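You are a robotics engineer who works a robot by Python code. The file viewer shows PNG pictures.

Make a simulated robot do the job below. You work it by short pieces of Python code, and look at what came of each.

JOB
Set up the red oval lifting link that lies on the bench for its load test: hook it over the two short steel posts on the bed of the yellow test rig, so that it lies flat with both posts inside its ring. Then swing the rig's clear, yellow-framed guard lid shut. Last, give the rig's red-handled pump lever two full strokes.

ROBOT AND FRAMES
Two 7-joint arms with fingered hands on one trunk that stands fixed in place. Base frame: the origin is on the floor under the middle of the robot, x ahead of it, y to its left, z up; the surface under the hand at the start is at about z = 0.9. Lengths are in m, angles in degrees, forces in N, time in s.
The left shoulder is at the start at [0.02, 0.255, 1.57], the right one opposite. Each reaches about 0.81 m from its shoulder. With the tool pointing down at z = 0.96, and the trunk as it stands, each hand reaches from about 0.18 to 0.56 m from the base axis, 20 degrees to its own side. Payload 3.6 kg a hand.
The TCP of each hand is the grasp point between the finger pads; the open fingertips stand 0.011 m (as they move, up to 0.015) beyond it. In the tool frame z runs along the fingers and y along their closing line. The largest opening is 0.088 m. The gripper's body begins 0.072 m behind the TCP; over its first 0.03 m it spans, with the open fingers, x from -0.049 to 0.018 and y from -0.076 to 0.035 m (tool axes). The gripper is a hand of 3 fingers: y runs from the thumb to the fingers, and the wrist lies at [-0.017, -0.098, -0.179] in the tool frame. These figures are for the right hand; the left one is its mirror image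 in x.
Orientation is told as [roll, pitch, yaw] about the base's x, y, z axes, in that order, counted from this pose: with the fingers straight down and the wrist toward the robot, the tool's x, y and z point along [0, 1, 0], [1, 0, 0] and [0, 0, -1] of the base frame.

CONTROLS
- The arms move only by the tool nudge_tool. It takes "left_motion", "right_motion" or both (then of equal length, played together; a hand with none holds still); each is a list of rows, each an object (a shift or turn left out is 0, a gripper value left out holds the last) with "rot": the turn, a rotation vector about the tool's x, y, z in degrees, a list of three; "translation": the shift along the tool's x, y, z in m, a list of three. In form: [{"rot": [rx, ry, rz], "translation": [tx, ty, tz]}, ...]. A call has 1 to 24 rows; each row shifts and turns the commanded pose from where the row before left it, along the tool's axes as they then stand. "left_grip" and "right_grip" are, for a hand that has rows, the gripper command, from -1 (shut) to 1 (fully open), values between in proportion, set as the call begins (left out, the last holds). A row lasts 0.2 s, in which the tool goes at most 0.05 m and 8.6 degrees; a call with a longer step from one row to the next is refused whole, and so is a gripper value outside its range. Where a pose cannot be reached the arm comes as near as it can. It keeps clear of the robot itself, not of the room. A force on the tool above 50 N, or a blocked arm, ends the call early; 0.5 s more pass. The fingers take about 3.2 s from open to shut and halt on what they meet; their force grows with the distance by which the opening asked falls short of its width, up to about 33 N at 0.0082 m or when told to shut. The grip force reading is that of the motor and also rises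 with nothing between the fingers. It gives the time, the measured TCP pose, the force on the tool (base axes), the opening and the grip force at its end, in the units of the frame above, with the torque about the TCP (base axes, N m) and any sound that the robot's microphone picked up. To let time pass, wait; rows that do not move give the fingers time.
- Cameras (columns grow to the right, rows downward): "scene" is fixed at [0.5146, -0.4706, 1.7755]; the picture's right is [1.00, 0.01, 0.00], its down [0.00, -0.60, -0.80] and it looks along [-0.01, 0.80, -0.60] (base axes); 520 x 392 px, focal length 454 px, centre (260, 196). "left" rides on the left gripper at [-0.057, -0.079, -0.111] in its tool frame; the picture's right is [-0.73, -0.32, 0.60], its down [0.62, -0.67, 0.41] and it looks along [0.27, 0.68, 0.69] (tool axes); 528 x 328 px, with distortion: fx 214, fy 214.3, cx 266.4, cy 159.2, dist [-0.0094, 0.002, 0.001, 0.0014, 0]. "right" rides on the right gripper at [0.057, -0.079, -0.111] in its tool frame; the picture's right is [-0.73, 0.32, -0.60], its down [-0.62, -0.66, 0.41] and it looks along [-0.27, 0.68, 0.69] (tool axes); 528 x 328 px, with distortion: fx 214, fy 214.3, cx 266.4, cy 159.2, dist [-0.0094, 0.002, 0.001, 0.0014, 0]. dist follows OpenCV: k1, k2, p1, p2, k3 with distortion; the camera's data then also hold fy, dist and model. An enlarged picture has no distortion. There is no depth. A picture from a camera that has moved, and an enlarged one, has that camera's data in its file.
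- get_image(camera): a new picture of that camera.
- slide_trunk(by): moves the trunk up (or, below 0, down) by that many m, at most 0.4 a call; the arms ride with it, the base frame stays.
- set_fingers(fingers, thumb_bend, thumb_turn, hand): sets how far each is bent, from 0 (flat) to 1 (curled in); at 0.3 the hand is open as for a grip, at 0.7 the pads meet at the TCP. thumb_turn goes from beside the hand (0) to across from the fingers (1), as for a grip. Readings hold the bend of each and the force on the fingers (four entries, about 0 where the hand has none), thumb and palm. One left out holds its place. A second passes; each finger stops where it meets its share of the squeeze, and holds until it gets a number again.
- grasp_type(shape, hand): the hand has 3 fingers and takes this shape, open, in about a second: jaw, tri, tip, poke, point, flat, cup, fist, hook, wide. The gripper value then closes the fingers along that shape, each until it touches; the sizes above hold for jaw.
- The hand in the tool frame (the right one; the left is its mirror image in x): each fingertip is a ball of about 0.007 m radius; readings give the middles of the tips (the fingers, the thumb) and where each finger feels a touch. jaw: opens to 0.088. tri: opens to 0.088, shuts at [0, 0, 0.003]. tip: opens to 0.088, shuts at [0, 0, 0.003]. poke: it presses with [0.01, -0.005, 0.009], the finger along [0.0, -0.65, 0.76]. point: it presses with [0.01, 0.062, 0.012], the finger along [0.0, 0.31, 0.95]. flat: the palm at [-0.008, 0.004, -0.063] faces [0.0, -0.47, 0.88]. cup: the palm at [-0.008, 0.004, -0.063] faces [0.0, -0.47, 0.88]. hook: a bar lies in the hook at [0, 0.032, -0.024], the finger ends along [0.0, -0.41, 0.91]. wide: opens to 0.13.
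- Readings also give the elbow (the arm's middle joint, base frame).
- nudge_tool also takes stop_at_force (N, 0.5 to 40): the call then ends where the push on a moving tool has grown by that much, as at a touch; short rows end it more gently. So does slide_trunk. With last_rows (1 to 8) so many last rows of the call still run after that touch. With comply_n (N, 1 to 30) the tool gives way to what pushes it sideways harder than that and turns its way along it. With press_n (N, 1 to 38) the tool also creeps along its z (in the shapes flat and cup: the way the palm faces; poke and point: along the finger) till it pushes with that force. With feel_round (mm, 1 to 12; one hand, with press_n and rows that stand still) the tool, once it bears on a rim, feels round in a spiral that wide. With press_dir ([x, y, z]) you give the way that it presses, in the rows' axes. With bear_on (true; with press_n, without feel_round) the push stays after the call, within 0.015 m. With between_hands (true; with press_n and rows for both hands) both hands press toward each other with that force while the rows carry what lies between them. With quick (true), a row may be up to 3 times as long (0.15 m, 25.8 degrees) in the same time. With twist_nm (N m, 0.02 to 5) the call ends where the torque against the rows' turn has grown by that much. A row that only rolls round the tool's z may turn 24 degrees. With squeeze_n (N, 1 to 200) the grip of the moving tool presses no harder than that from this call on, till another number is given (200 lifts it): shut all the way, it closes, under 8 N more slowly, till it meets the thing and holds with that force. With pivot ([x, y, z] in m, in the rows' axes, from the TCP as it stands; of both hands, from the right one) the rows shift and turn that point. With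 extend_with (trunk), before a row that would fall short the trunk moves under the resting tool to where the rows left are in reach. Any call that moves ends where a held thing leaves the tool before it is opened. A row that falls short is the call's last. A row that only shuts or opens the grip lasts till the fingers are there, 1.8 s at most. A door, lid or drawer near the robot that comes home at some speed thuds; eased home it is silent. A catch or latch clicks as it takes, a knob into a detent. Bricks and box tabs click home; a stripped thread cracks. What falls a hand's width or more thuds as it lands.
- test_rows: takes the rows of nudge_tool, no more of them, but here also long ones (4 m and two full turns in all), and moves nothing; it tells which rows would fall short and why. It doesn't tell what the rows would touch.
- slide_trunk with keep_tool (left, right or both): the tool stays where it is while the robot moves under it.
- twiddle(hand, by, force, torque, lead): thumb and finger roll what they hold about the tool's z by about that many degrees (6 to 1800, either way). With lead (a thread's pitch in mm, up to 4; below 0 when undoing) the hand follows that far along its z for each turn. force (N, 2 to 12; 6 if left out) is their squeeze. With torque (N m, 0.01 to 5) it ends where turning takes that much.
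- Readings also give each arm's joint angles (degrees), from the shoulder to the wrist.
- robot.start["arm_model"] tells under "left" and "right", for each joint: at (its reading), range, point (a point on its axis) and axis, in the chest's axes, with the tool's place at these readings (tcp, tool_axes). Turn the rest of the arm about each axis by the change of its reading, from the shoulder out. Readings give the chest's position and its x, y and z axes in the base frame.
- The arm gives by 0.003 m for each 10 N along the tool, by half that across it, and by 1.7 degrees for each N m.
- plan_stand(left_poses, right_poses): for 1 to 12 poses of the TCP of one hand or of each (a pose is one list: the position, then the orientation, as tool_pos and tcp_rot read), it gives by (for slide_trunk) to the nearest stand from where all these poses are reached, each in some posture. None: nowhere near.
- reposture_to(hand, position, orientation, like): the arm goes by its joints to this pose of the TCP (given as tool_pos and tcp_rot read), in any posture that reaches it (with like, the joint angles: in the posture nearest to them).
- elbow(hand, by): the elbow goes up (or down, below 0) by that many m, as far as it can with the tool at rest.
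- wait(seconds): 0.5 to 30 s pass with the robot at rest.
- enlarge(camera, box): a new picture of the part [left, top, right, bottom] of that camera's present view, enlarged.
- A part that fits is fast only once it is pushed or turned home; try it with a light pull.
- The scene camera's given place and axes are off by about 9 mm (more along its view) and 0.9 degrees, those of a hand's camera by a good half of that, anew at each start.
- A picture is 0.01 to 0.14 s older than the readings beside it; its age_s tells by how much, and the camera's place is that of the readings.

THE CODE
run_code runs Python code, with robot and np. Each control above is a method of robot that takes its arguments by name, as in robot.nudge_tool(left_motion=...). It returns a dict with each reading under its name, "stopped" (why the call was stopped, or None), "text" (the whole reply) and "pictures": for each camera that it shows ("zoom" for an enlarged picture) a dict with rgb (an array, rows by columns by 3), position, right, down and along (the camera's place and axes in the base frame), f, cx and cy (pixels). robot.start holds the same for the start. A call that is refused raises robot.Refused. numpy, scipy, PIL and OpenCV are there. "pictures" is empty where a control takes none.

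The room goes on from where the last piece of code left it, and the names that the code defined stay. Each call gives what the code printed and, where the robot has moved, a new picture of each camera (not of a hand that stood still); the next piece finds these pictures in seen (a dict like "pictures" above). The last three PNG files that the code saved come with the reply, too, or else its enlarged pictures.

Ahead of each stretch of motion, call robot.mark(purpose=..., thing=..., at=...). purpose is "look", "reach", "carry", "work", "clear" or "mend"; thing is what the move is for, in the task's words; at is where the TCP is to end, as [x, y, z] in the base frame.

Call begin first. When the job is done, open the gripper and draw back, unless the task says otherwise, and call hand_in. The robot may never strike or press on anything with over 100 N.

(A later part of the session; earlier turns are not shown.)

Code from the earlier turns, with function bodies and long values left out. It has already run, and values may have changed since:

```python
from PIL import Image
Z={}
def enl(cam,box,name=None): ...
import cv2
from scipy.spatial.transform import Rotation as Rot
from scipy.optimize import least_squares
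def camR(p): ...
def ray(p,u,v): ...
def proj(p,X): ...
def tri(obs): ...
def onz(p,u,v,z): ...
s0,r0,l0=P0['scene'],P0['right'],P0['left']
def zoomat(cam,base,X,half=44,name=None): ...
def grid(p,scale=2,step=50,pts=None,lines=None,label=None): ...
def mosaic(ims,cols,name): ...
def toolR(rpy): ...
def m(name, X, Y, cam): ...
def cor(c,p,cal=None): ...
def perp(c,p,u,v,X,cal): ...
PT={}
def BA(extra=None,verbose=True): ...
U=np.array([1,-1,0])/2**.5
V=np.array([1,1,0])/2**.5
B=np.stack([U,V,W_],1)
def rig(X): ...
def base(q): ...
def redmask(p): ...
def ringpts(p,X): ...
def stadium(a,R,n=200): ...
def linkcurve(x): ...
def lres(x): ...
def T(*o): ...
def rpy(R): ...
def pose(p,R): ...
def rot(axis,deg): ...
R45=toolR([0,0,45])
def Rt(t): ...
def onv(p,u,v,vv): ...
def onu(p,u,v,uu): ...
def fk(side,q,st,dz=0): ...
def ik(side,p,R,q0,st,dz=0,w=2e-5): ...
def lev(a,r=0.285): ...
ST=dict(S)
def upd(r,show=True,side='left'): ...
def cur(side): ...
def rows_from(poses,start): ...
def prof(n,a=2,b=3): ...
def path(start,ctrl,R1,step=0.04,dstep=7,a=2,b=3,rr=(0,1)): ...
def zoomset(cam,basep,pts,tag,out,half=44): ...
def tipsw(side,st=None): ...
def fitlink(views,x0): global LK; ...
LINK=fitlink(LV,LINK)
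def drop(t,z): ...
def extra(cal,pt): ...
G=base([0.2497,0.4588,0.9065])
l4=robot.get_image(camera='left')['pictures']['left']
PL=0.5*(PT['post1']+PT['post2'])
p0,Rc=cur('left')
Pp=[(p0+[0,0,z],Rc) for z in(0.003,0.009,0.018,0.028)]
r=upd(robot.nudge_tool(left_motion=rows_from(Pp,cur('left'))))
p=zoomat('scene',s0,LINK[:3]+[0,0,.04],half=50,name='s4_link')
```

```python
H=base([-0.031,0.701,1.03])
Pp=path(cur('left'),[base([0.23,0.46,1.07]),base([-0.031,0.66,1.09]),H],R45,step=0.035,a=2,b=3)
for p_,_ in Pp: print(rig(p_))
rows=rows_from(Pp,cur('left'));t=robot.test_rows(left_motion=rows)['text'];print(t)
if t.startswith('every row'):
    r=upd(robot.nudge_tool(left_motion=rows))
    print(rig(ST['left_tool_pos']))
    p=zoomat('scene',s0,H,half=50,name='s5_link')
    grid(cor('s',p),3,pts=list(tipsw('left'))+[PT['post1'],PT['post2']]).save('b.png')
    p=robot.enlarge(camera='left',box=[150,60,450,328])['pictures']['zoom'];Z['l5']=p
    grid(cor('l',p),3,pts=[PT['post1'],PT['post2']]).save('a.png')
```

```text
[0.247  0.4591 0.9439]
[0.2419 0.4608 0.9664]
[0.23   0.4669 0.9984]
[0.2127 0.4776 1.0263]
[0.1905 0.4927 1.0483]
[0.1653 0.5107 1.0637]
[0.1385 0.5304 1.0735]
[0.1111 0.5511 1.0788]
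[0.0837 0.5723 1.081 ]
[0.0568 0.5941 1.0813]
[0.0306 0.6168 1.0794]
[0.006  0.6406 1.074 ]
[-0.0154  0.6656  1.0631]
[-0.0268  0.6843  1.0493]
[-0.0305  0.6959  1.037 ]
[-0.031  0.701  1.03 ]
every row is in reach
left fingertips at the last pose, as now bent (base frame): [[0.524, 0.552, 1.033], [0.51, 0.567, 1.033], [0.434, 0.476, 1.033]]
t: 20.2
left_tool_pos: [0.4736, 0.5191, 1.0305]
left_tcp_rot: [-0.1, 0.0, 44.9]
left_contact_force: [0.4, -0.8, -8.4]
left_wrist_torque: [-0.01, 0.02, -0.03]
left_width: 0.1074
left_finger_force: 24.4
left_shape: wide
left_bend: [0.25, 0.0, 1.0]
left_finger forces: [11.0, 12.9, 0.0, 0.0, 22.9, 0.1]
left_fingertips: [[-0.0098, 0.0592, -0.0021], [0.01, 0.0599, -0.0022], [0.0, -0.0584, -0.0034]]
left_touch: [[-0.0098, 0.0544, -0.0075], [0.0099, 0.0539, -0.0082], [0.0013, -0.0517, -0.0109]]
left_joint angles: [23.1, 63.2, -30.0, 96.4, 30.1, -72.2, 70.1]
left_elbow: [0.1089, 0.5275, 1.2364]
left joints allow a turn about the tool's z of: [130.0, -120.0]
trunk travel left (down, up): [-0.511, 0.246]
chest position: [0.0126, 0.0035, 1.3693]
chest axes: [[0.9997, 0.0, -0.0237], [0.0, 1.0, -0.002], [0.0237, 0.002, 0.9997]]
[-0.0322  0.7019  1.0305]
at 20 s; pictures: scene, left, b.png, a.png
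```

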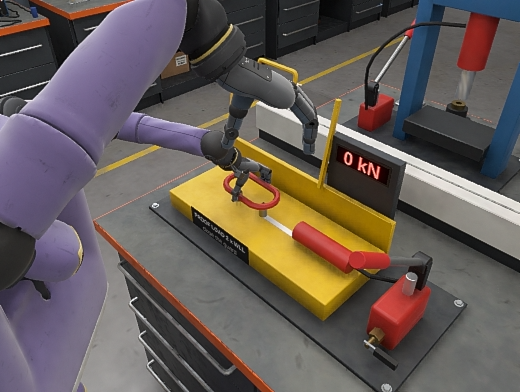

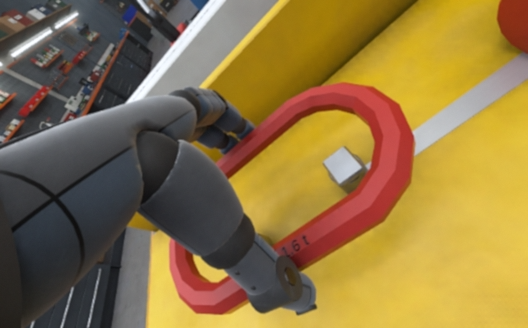

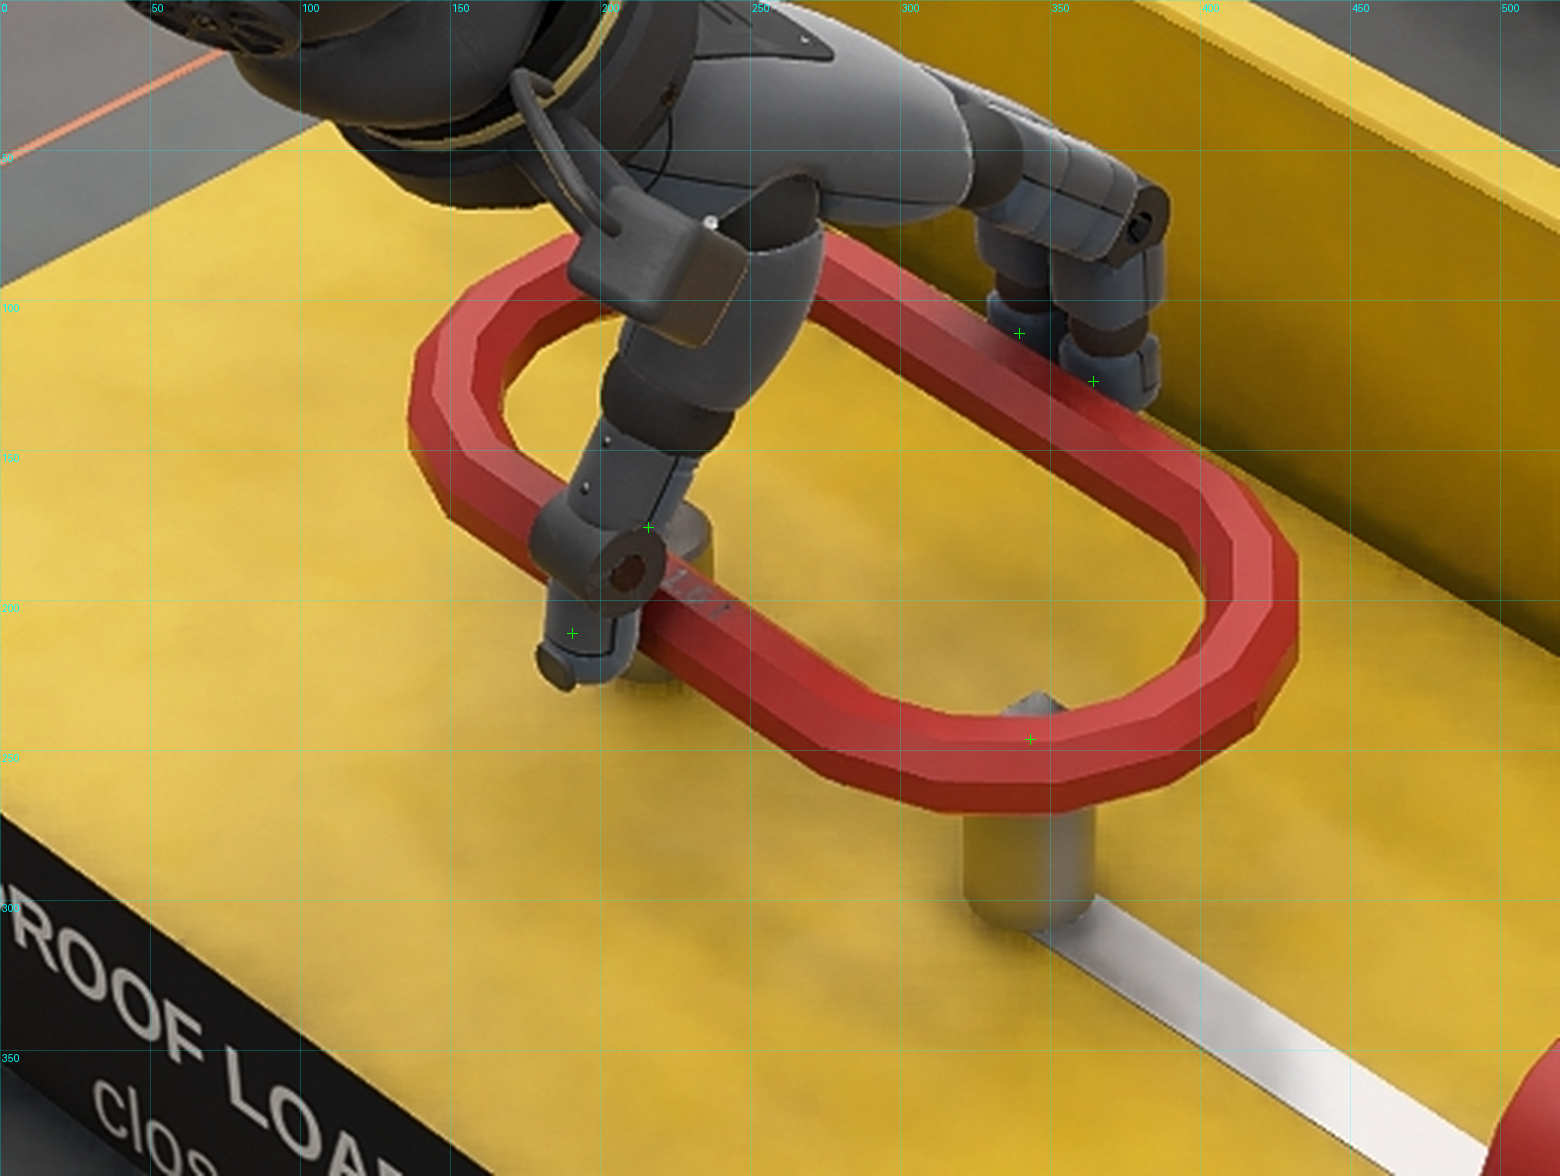

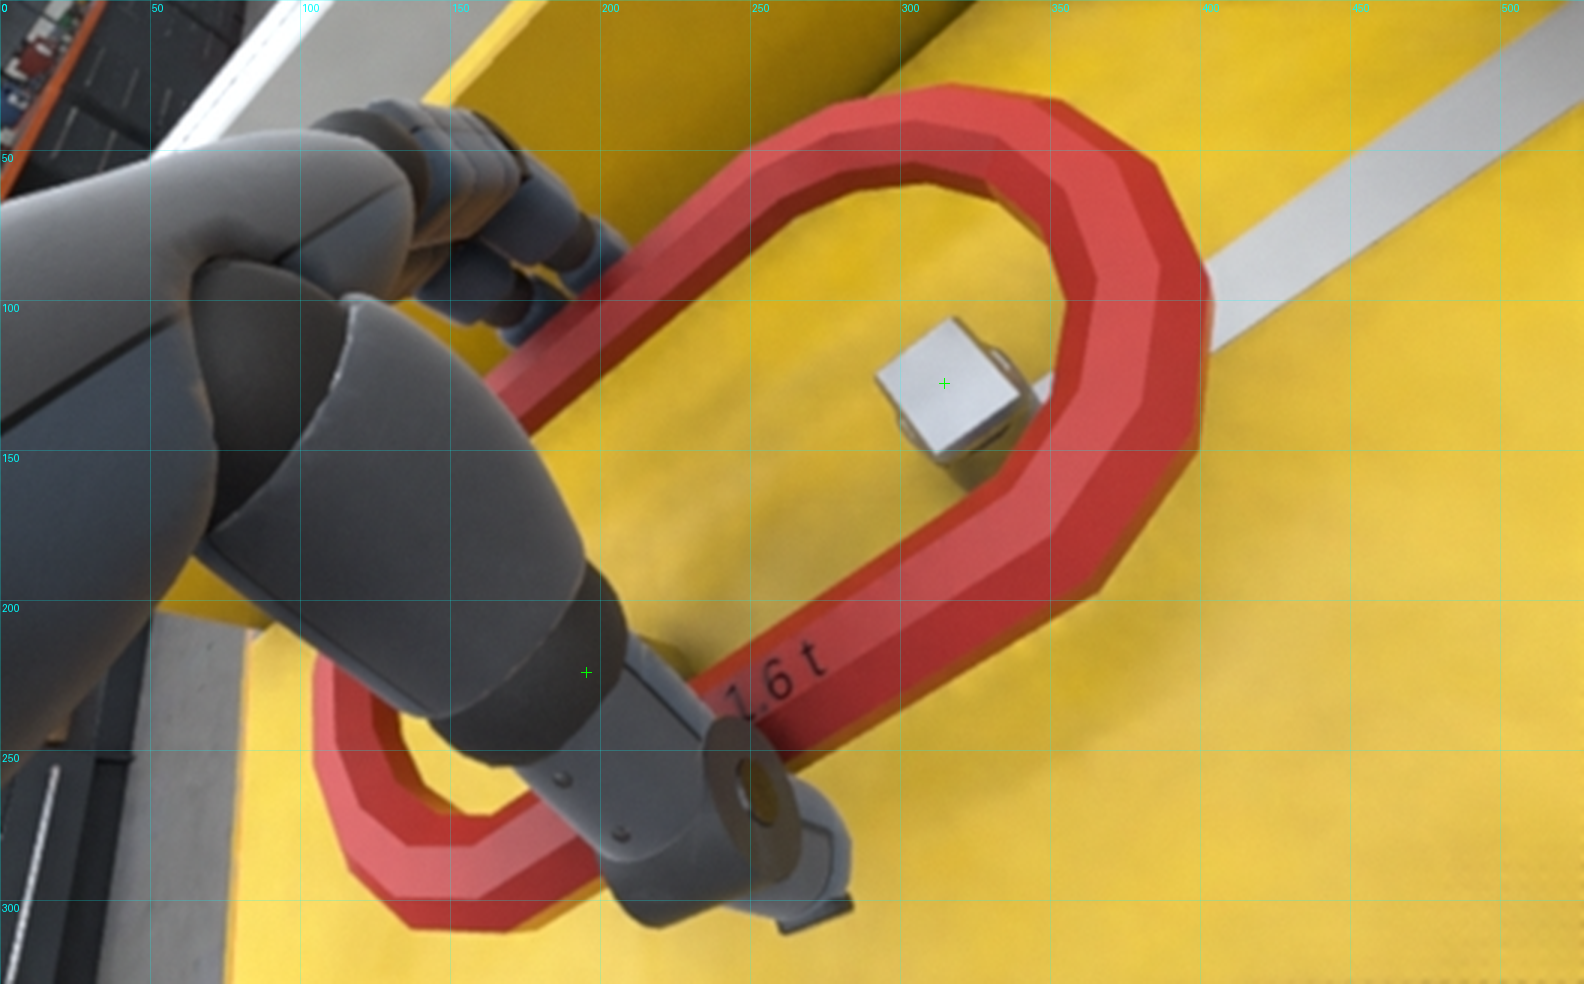

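```python
uvL=np.array([(490,378),(620,262),(745,150),(835,104),(955,84),(1060,99),(1156,162),(1212,290),(1200,452),(1100,592),(950,682),(800,770),(695,682),(850,580),(1000,480),(1052,400),(1066,302),(1048,245),(995,198),(925,184),(860,191),(795,218),(660,330),(535,435),(313,690),(313,762),(348,868),(412,929),(510,932),(600,875),(540,795),(495,815),(440,812),(403,765)])/3
uvS=np.array([(570,235),(468,288),(417,352),(408,445),(447,517),(540,577),(700,692),(822,778),(935,812),(1055,813),(1170,785),(1255,730),(1299,658),(1298,555),(1243,477),(1150,415),(900,268),(825,325),(1000,440),(1178,552),(1205,610),(1178,665),(1125,700),(950,714),(872,690),(750,610),(520,450),(503,400),(535,352),(600,320)])/3
def fit6(views,x0):
    RR=[(q['position'],np.array([ray(q,*a)[1] for a in uv])) for q,uv in views]
    def cur6(x): return (stadium(*PT['lsz'][:2],n=300)@Rot.from_rotvec(x[3:6]).as_matrix().T+x[:3])@B.T
    def f(x):
        C=cur6(x);r=[]
        for o,D in RR:
            w=C-o;r+=list(np.sqrt(((w**2).sum(1)[None]-(D@w.T)**2).min(1))-PT['lsz'][2])
        return np.array(r)
    s=least_squares(f,x0);print(s.x[:3],np.degrees(s.x[3:]),np.std(s.fun));return s.x
x=fit6([(cor('l',Z['l5']),uvL),(cor('s',Z['s5_link']),uvS)],[-0.031,0.704,1.032,0,0,0])
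print(rig(onz(cor('l',Z['l5']),947/3,386/3,1.0057)))
```

```text
[-0.0296  0.7064  1.0309] [0.8758 1.7475 0.1293] 0.0006414172712056842
[0.0194 0.7031 1.0057]
at 20 s; pictures: none, as the robot has not moved
```

```python
p0,Rc=cur('left')
D=p0+base([-0.001,-0.0025,0]);D[2]=0.975
Pp=path(cur('left'),[D+[0,0,0.035],D+[0,0,0.011]],Rc,step=0.008,a=0,b=0)+[(D+[0,0,z],Rc) for z in(0.008,0.006,0.004,0.002,0)]
r=upd(robot.nudge_tool(left_motion=rows_from(Pp,cur('left')),stop_at_force=7))
print(rig(ST['left_tool_pos']))
p=zoomat('scene',s0,D,half=50,name='s6_link')
grid(cor('s',p),2,step=0).save('b.png')
```

```text
t: 23.7
left_tool_pos: [0.4724, 0.5167, 0.98]
left_tcp_rot: [-0.2, 0.0, 44.9]
left_contact_force: [0.0, -0.4, -5.2]
left_wrist_torque: [-0.02, -0.04, -0.02]
left_width: 0.106
left_finger_force: 24.9
left_shape: wide
left_bend: [0.25, 0.0, 1.0]
left_finger forces: [12.7, 11.7, 0.0, 0.0, 23.8, 0.0]
left_fingertips: [[-0.0098, 0.0592, -0.0021], [0.01, 0.0599, -0.0022], [-0.0014, -0.0583, -0.0035]]
left_touch: [[-0.0097, 0.0536, -0.0083], [0.01, 0.054, -0.0089], [-0.0001, -0.0516, -0.0111]]
left_joint angles: [20.5, 59.1, -31.6, 91.0, 25.2, -66.6, 71.3]
left_elbow: [0.1088, 0.5134, 1.213]
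left joints allow a turn about the tool's z of: [120.0, -110.0]
trunk travel left (down, up): [-0.511, 0.246]
chest position: [0.0122, 0.0032, 1.3693]
chest axes: [[0.9997, 0.0, -0.0234], [0.0, 1.0, -0.0017], [0.0234, 0.0017, 0.9997]]
stopped in row 11 (left hand): the force on the tool changed by as much as was asked; the commanded pose now lies on the row's line, as far along as the tool got
[-0.0313  0.6994  0.98  ]
at 24 s; pictures: scene, left, b.png
```

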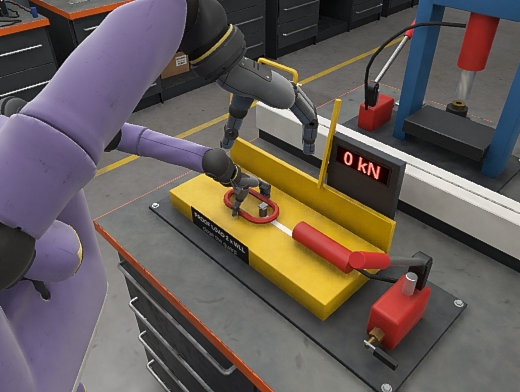

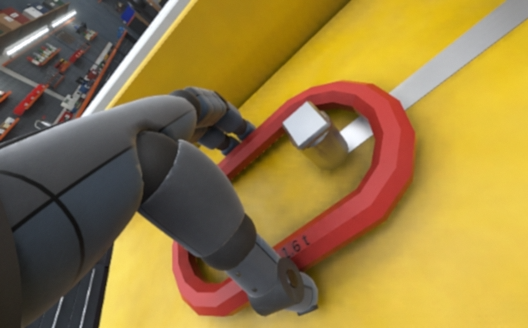

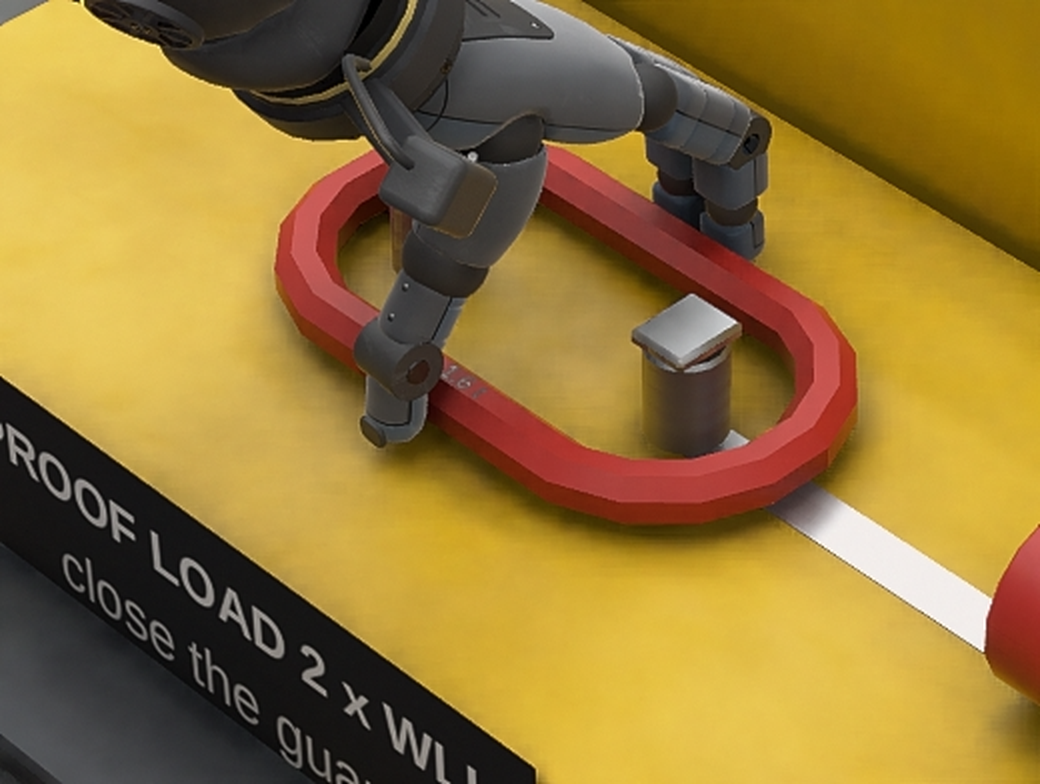

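```python
print('handle corner',T(('s',Z['s_lid'],217,108),m('l_handle',290,873,'l')))
print('handle foot',T(('s',Z['s_lid'],219,163),m('l_handle',383,915,'l')))
print('lidBR',T(('s',Z['sA'],463,166),m('l_lidBR',1215,752,'l')))
print('lidBL front inner corner',T(m('l_boltBL',304,195,'l'),m('l1_boltBL',998,700,'l')),T(m('l_boltBL',297,230,'l'),m('l1_boltBL',986,744,'l')))
print('handle',[rig(onv(cor('s',Z['s_lid']),u,v,0.834)) for u,v in((78,70),(150,83),(222,125),(153,73),(147,93))])
print('skirt tip',rig(onu(cor('s',Z['s_lid']),319,243,0.12)),rig(onu(cor('s',Z['s_lid']),378,222,0.12)))
print('wall top back',rig(onu(cor('s',Z['s_wallR']),(1204-780)/1.5,(866-588)/1.5,0.3396)))
p=zoomat('scene',s0,base([0.12,0.82,1.07]),half=44,name='s_hinge');grid(cor('s',p),3).save('a.png')
p=zoomat('scene',s0,base([0.12,0.81,1.2]),half=80,name='s_side')
a=p['rgb'].astype(np.float32).mean(2);a=np.clip(128+10*(cv2.GaussianBlur(a,(0,0),1.2)-cv2.GaussianBlur(a,(0,0),6)),0,255).astype(np.uint8)
Image.fromarray(a).resize((1040,784)).save('b.png')
```

```text
handle corner (array([-0.0024,  0.8332,  1.3415]), array([0.0013, 0.0013]))
handle foot (array([0.0001, 0.8347, 1.3061]), array([0.0009, 0.0009]))
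lidBR (array([0.1194, 0.8199, 1.0588]), array([0.001, 0.001]))
lidBL front inner corner (array([-0.2456,  0.8147,  1.0605]), array([0.0005, 0.0005])) (array([-0.2549,  0.8144,  1.0601]), array([0.0003, 0.0003]))
handle [array([-0.1251,  0.834 ,  1.3326]), array([-0.0596,  0.834 ,  1.3423]), array([0.0025, 0.834 , 1.3329]), array([-0.0571,  0.834 ,  1.3495]), array([-0.062,  0.834,  1.335])]
skirt tip [0.12   0.7884 1.3106] [0.12   0.8439 1.3046]
wall top back [0.3396 0.8426 1.0574]
at 24 s; pictures: a.png, b.png
```

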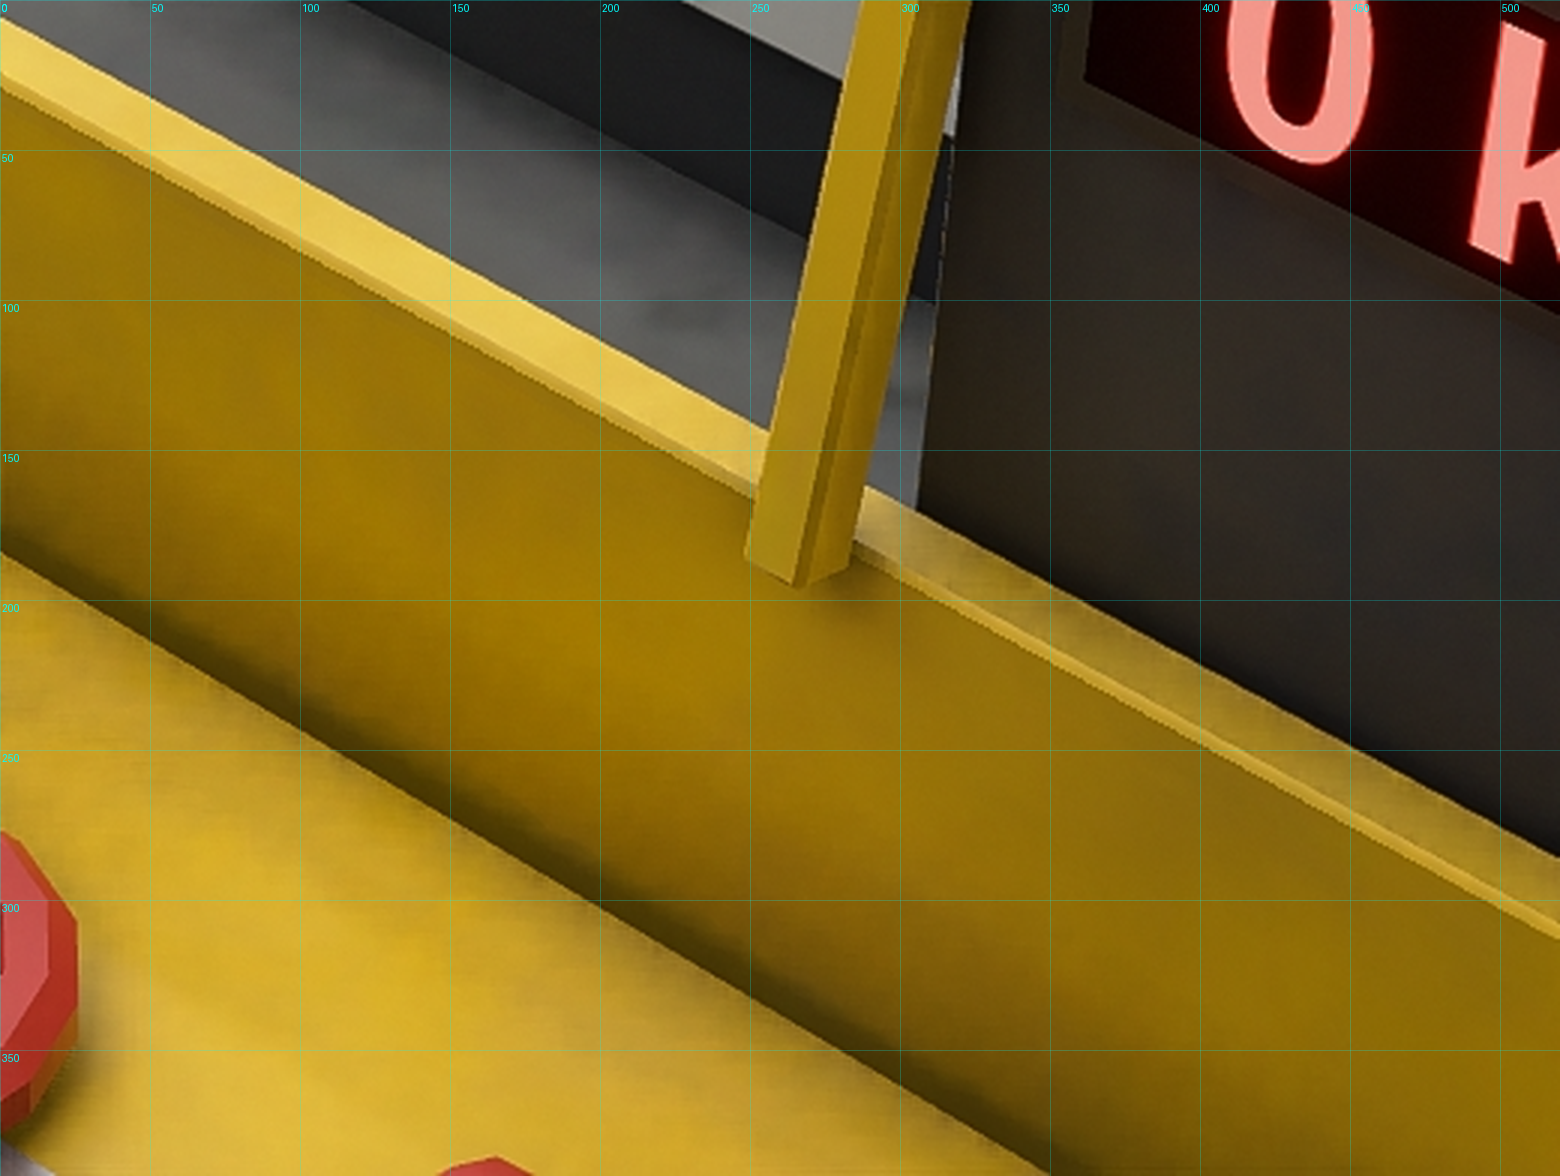

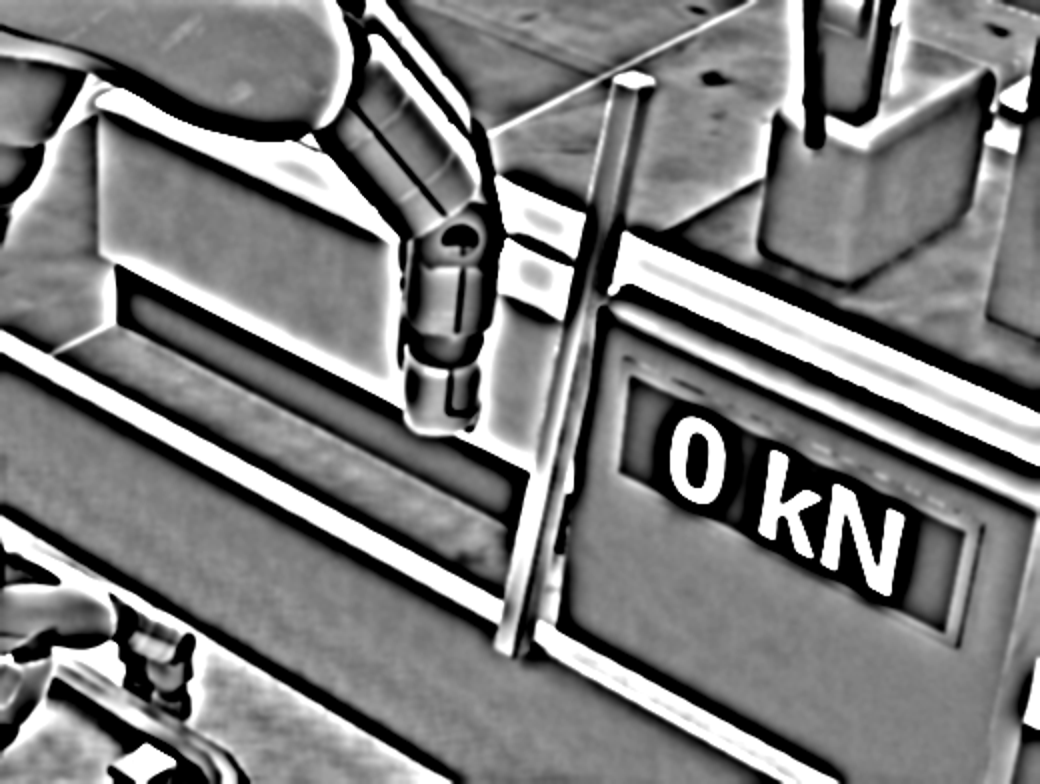

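```python
for u,v in((745,556),(797,587),(850,567)): print(rig(onu(cor('s',Z['s_hinge']),u/3,v/3,0.1145 if u<750 else 0.1255)))
HG=base([-0.063,0.826,1.057]);HB=base([-0.063,0.834,1.342])
def hb(a): return HG+rot(U,a)@(HB-HG)
print(rig(hb(99)))
t0=10
pre=HB-0.045*Rt(t0)[:,2]
p0,Rc=cur('left')
Pp=path((p0,Rc),[p0+[0,0,0.08],base([-0.05,0.62,1.25]),base([-0.063,0.68,1.41]),pre],Rt(t0),step=0.042)
for p_,_ in Pp: print(rig(p_))
print(robot.test_rows(left_motion=rows_from(Pp,cur('left')))['text'])
for t1 in(45,55,65):
    arc=[(hb(a),Rt(t0+(t1-t0)*a/99)) for a in np.linspace(0,99,9)]
    print(t1,robot.test_rows(left_motion=rows_from(Pp[1::2]+arc,cur('left')))['text'])
    q=np.array(ST['left_joint angles'])
    for p_,R_ in Pp[1::2]+arc:
        q,e=ik('left',p_,R_,q,ST)
    print(q.round(),e,fk('left',q,ST)[2][[3,5]].ravel())
```

```text
[0.1145 0.8132 1.0602]
[0.1255 0.8121 1.0608]
[0.1255 0.825  1.0578]
[-0.063   0.5433  1.0203]
[-0.0314  0.6991  0.9939]
[-0.0319  0.6968  1.0216]
[-0.0336  0.6897  1.0626]
[-0.0361  0.6789  1.1028]
[-0.0394  0.665   1.1419]
[-0.0432  0.6502  1.1807]
[-0.047   0.6402  1.2209]
[-0.0507  0.6371  1.2623]
[-0.0543  0.6421  1.3034]
[-0.0575  0.6558  1.3425]
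[-0.0602  0.684   1.3725]
[-0.0618  0.7226  1.3876]
[-0.0626  0.764   1.3917]
[-0.0629  0.7952  1.3903]
[-0.063   0.8159  1.3879]
[-0.063   0.8262  1.3863]
every row is in reach
left fingertips at the last pose, as now bent (base frame): [[0.588, 0.661, 1.398], [0.574, 0.675, 1.398], [0.5, 0.586, 1.379]]
45 left hand would fall short: row 14, 15, 16, 17 (row 14: joint 4 at its end (1 is at the shoulder); short by 0.039 m and 3.0 degrees; another posture of the arm reaches the last pose; with extend_with the robot looks for a place from which the rows are in reach)
left fingertips at the last pose, as now bent (base frame): [[0.375, 0.45, 1.062], [0.361, 0.464, 1.063], [0.309, 0.398, 0.98]]
[  17.   65.  -74.  123.  -40. -106.  119.] 3.49568195478819e-06 [0.0779 0.5273 1.2215 0.1894 0.3021 1.0777]
55 left hand would fall short: row 14, 15, 16 (row 14: joint 4 at its end (1 is at the shoulder); short by 0.05 m and 5.0 degrees; another posture of the arm reaches the last pose; with extend_with the robot looks for a place from which the rows are in reach)
left fingertips at the last pose, as now bent (base frame): [[0.369, 0.444, 1.069], [0.355, 0.458, 1.069], [0.315, 0.403, 0.974]]
[  15.   61.  -76.  117.  -51. -111.  119.] 3.7576907060959176e-06 [0.0785 0.5151 1.2012 0.1845 0.2971 1.0429]
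65 left hand would fall short: row 14, 15, 16 (row 14: joint 4 at its end (1 is at the shoulder); short by 0.059 m and 6.0 degrees; another posture of the arm reaches the last pose; with extend_with the robot looks for a place from which the rows are in reach)
left fingertips at the last pose, as now bent (base frame): [[0.363, 0.438, 1.074], [0.348, 0.452, 1.074], [0.321, 0.409, 0.968]]
[  15.   57.  -78.  109.  -60. -115.  120.] 4.211213436603533e-06 [0.0806 0.502  1.1832 0.1839 0.2966 1.0073]
at 24 s; pictures: scene
```

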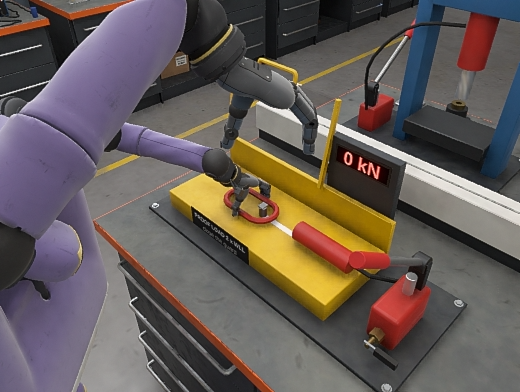

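```python
for q4 in(130,135,140,144):
    q=np.array(ST['left_joint angles']);q[3]=q4;J=fk('left',q,ST)[2];print(q4,np.linalg.norm(J[5]-J[1]))
for du in(0,0.025):
  for tt in([10,10,15,25,45],[5,5,10,20,40],[10,15,22,32,50],[0,0,0,10,35],[20,20,25,35,50]):
    aa=[0,50,65,80,99]
    pre=HB+du*U-0.045*Rt(tt[0])[:,2]
    Pp=path((p0,Rc),[p0+[0,0,0.08],base([-0.05+du,0.62,1.25]),base([-0.063+du,0.68,1.41]),pre],Rt(tt[0]),step=0.042)
    arc=[(hb(a)+du*U,Rt(np.interp(a,aa,tt))) for a in np.linspace(0,99,12)]
    print(du,tt,robot.test_rows(left_motion=rows_from(Pp[1::2]+arc,cur('left')))['text'].split('\n')[0][:170])
    q=np.array(ST['left_joint angles']);Q=[]
    for p_,R_ in Pp[1::2]+arc:
        q,e=ik('left',p_,R_,q,ST);Q.append(q)
    print(np.array(Q)[-12:,3].round(),np.array(Q)[-12:,5].round())
```

```text
130 0.30709051073617183
135 0.28424981069872307
140 0.2608852836412823
144 0.24184970454401536
0 [10, 10, 15, 25, 45] left hand would fall short: row 17, 18, 19 (row 17: joint 4 at its end (1 is at the shoulder); short by 0.029 m and 4.0 degrees; another posture of the arm reaches the la
[ 69.  84.  97. 109. 119. 128. 136. 142. 144. 144. 136. 123.] [ -88.  -94.  -97.  -98.  -96.  -92.  -90.  -90.  -95. -100. -104. -105.]
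0 [5, 5, 10, 20, 40] left hand would fall short: row 18, 19 (row 18: joint 4 at its end (1 is at the shoulder); short by 0.045 m and 7.0 degrees; another posture of the arm reaches the last p
[ 62.  78.  92. 104. 115. 124. 133. 140. 144. 144. 138. 126.] [ -90.  -97. -100. -101.  -99.  -94.  -90.  -89.  -91.  -96. -101. -103.]
0 [10, 15, 22, 32, 50] left hand would fall short: row 16, 17, 18, 19, 20 (row 16: joint 4 at its end (1 is at the shoulder); short by 0.012 m and 1.0 degrees; another posture of the arm reache
[ 69.  85.  99. 111. 122. 131. 139. 144. 144. 143. 134. 120.] [ -88.  -93.  -96.  -96.  -93.  -91.  -90.  -94.  -99. -104. -107. -108.]
0 [0, 0, 0, 10, 35] every row is in reach
[ 54.  72.  87. 100. 111. 121. 128. 134. 140. 142. 139. 128.] [ -92.  -99. -103. -103. -101.  -97.  -92.  -88.  -86.  -89.  -97. -101.]
0 [20, 20, 25, 35, 50] left hand would fall short: row 16, 17, 18, 19, 20 (row 16: joint 4 at its end (1 is at the shoulder); short by 0.023 m and 2.0 degrees; another posture of the arm reache
[ 80.  93. 105. 116. 126. 134. 141. 144. 144. 143. 133. 120.] [ -81.  -87.  -90.  -91.  -90.  -90.  -91.  -95. -101. -105. -107. -107.]
0.025 [10, 10, 15, 25, 45] every row is in reach
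[ 67.  82.  96. 107. 117. 126. 134. 140. 144. 142. 134. 122.] [ -88.  -95.  -99. -102. -102. -101.  -99.  -98. -101. -103. -104. -104.]
0.025 [5, 5, 10, 20, 40] every row is in reach
[ 60.  77.  91. 103. 114. 123. 131. 138. 142. 142. 136. 124.] [ -89.  -96. -101. -103. -103. -101.  -98.  -96.  -98. -101. -103. -104.]
0.025 [10, 15, 22, 32, 50] left hand would fall short: row 17, 18 (row 17: joint 4 at its end (1 is at the shoulder); short by 0.033 m and 4.0 degrees; another posture of the arm reaches the last p
[ 67.  83.  97. 109. 120. 129. 137. 143. 144. 141. 132. 119.] [ -88.  -94.  -98. -100. -100.  -99.  -99. -101. -104. -106. -107. -106.]
0.025 [0, 0, 0, 10, 35] every row is in reach
[ 51.  71.  86.  98. 109. 119. 127. 132. 138. 140. 137. 127.] [ -91.  -98. -103. -105. -104. -102.  -98.  -95.  -93.  -95. -100. -102.]
0.025 [20, 20, 25, 35, 50] left hand would fall short: row 16, 17, 18 (row 16: joint 4 at its end (1 is at the shoulder); short by 0.005 m and 0.0 degrees; another posture of the arm reaches the la
[ 78.  92. 104. 115. 124. 132. 139. 144. 144. 141. 131. 119.] [ -82.  -89.  -93.  -96.  -98.  -98.  -99. -102. -105. -107. -107. -106.]
at 24 s; pictures: scene
```

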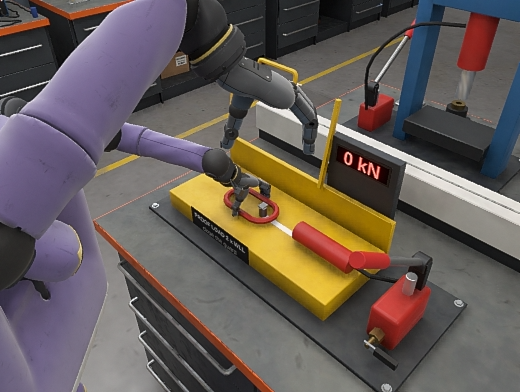

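```python
p0,Rc=cur('left')
robot.mark(purpose='clear',thing='red oval lifting link',at=(p0+[0,0,0.13]).tolist())
r=upd(robot.nudge_tool(left_motion=[{}],left_grip=0.95))
if ST['left_finger_force']<2:
    r=upd(robot.slide_trunk(by=0.13,keep_tool='right'))
p=zoomat('scene',s0,D,half=50,name='s7_link')
grid(cor('s',p),2,step=0).save('b.png')
```

```text
t: 24.9
left_tool_pos: [0.472, 0.5172, 0.98]
left_tcp_rot: [-0.1, -0.1, 44.9]
left_contact_force: [-0.7, 0.7, 0.2]
left_mean force: [-0.17, 0.19, -1.01]
left_wrist_torque: [0.0, 0.01, 0.01]
left_width: 0.1267
left_finger_force: 0.0
left_shape: wide
left_bend: [0.16, 0.0, 1.0]
left_finger forces: [0.0, 0.0, 0.1, 0.0, 0.1, 0.0]
left_fingertips: [[-0.0098, 0.0706, -0.01], [0.0096, 0.0703, -0.0098], [-0.0003, -0.0708, -0.0119]]
left_joint angles: [20.5, 59.1, -31.6, 90.9, 25.2, -66.6, 71.3]
left_elbow: [0.1088, 0.5134, 1.213]
left joints allow a turn about the tool's z of: [120.0, -110.0]
trunk travel left (down, up): [-0.511, 0.246]
chest position: [0.0118, 0.0014, 1.3684]
chest axes: [[0.9997, 0.0, -0.0232], [0.0, 1.0, -0.0014], [0.0232, 0.0014, 0.9997]]
t: 27.3
left_tool_pos: [0.4726, 0.5166, 1.1101]
left_tcp_rot: [-0.2, 0.0, 44.9]
left_contact_force: [-0.2, -0.3, -0.5]
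left_wrist_torque: [-0.04, 0.02, -0.03]
left_width: 0.1263
left_finger_force: 0.0
left_shape: wide
left_bend: [0.16, 0.0, 1.0]
left_finger forces: [0.0, 0.0, 0.1, 0.0, 0.0, 0.0]
left_fingertips: [[-0.0096, 0.0707, -0.0092], [0.01, 0.0712, -0.0097], [-0.0003, -0.0708, -0.0119]]
left_joint angles: [13.1, 45.6, -11.5, 89.0, 16.7, -71.5, 56.2]
left_elbow: [0.0964, 0.4761, 1.2918]
trunk travel left (down, up): [-0.641, 0.116]
chest position: [0.0052, 0.0014, 1.4991]
chest axes: [[1.0, 0.0, -0.0054], [0.0, 1.0, -0.0011], [0.0054, 0.0011, 1.0]]
at 27 s; pictures: scene, left, b.png
```

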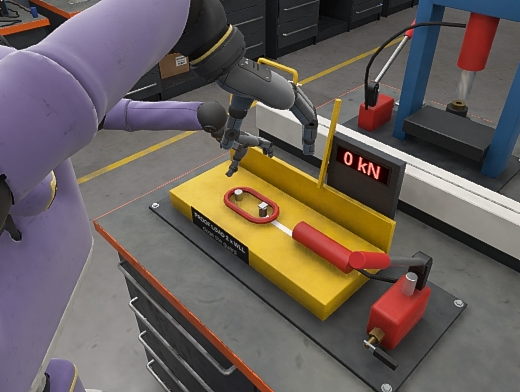

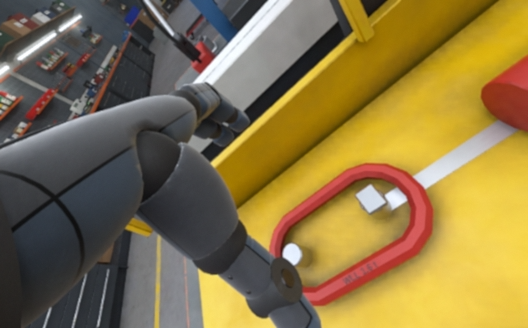

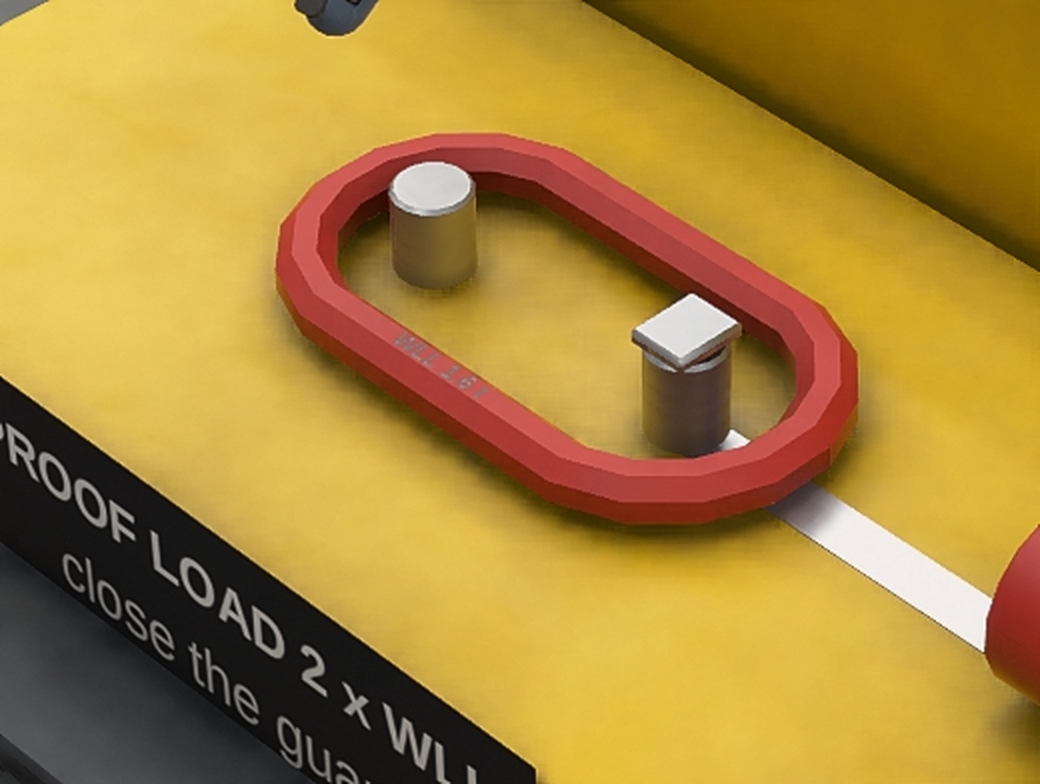

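```python
l7=seen['left'];Z['l7_hinge']=robot.enlarge(camera='left',box=[300,0,410,68])['pictures']['zoom']
p0,Rc=cur('left');t0=10;du=0.008
pre=HB+du*U-0.04*Rt(t0)[:,2]
Pp=path((p0,Rc),[base([-0.04,0.655,1.24]),base([-0.052,0.68,1.40]),pre],Rt(t0),step=0.042)
for p_,_ in Pp: print(rig(p_))
arc=[(hb(a)+du*U,Rt(t0+(55-t0)*a/99)) for a in np.linspace(0,99,12)]
t=robot.test_rows(left_motion=rows_from(Pp[1::2]+arc,cur('left')))['text'];print(t)
if t.startswith('every row'):
    robot.mark(purpose='reach',thing='guard lid',at=(HB+du*U).tolist())
    r=upd(robot.nudge_tool(left_motion=rows_from(Pp,cur('left')),left_grip=-0.35))
    print(rig(ST['left_tool_pos']))
    bar=[HB+x*U for x in np.linspace(-0.06,0.06,10)]
    p=zoomat('scene',s0,HB+[0,0,.02],half=44,name='s8')
    grid(cor('s',p),3,pts=tipsw('left'),lines=[bar]).save('b.png')
    p=robot.enlarge(camera='left',box=[180,60,450,300])['pictures']['zoom'];Z['l8']=p
    grid(cor('l',p),3,pts=list(tipsw('left'))+[PT['lidTR']],lines=[bar]).save('a.png')
```

```text
[-0.0319  0.6954  1.1223]
[-0.0336  0.6877  1.1468]
[-0.0362  0.6778  1.184 ]
[-0.0389  0.6702  1.2218]
[-0.0416  0.6656  1.26  ]
[-0.0444  0.6652  1.2985]
[-0.0473  0.6718  1.3363]
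[-0.0501  0.6955  1.366 ]
[-0.0521  0.731   1.3805]
[-0.0535  0.7693  1.3848]
[-0.0544  0.7982  1.3842]
[-0.0548  0.8175  1.3825]
[-0.055   0.8271  1.3814]
every row is in reach
left fingertips at the last pose, as now bent (base frame): [[0.375, 0.439, 1.083], [0.361, 0.454, 1.083], [0.309, 0.387, 0.968]]
t: 30.3
left_tool_pos: [0.5442, 0.6207, 1.3829]
left_tcp_rot: [0.2, -9.8, 44.8]
left_contact_force: [0.4, -0.6, -0.1]
left_wrist_torque: [-0.04, 0.0, 0.03]
left_width: 0.0426
left_finger_force: 0.0
left_shape: wide
left_bend: [0.51, 0.5, 1.0]
left_finger forces: [0.0, 0.0, 0.1, 0.0, 0.1, 0.0]
left_fingertips: [[-0.0101, 0.0294, 0.0035], [0.0103, 0.0284, 0.0029], [-0.0001, -0.03, 0.0022]]
left_joint angles: [52.2, 53.7, -14.1, 75.9, 23.9, -84.2, 33.8]
left_elbow: [0.1887, 0.5004, 1.4044]
left joints allow a turn about the tool's z of: [80.0, -80.0]
trunk travel left (down, up): [-0.641, 0.116]
chest position: [0.0056, 0.0014, 1.5]
chest axes: [[1.0, 0.0, -0.0058], [0.0, 1.0, -0.0014], [0.0058, 0.0014, 1.0]]
[-0.0541  0.8237  1.3829]
at 30 s; pictures: scene, left, b.png, a.png
```

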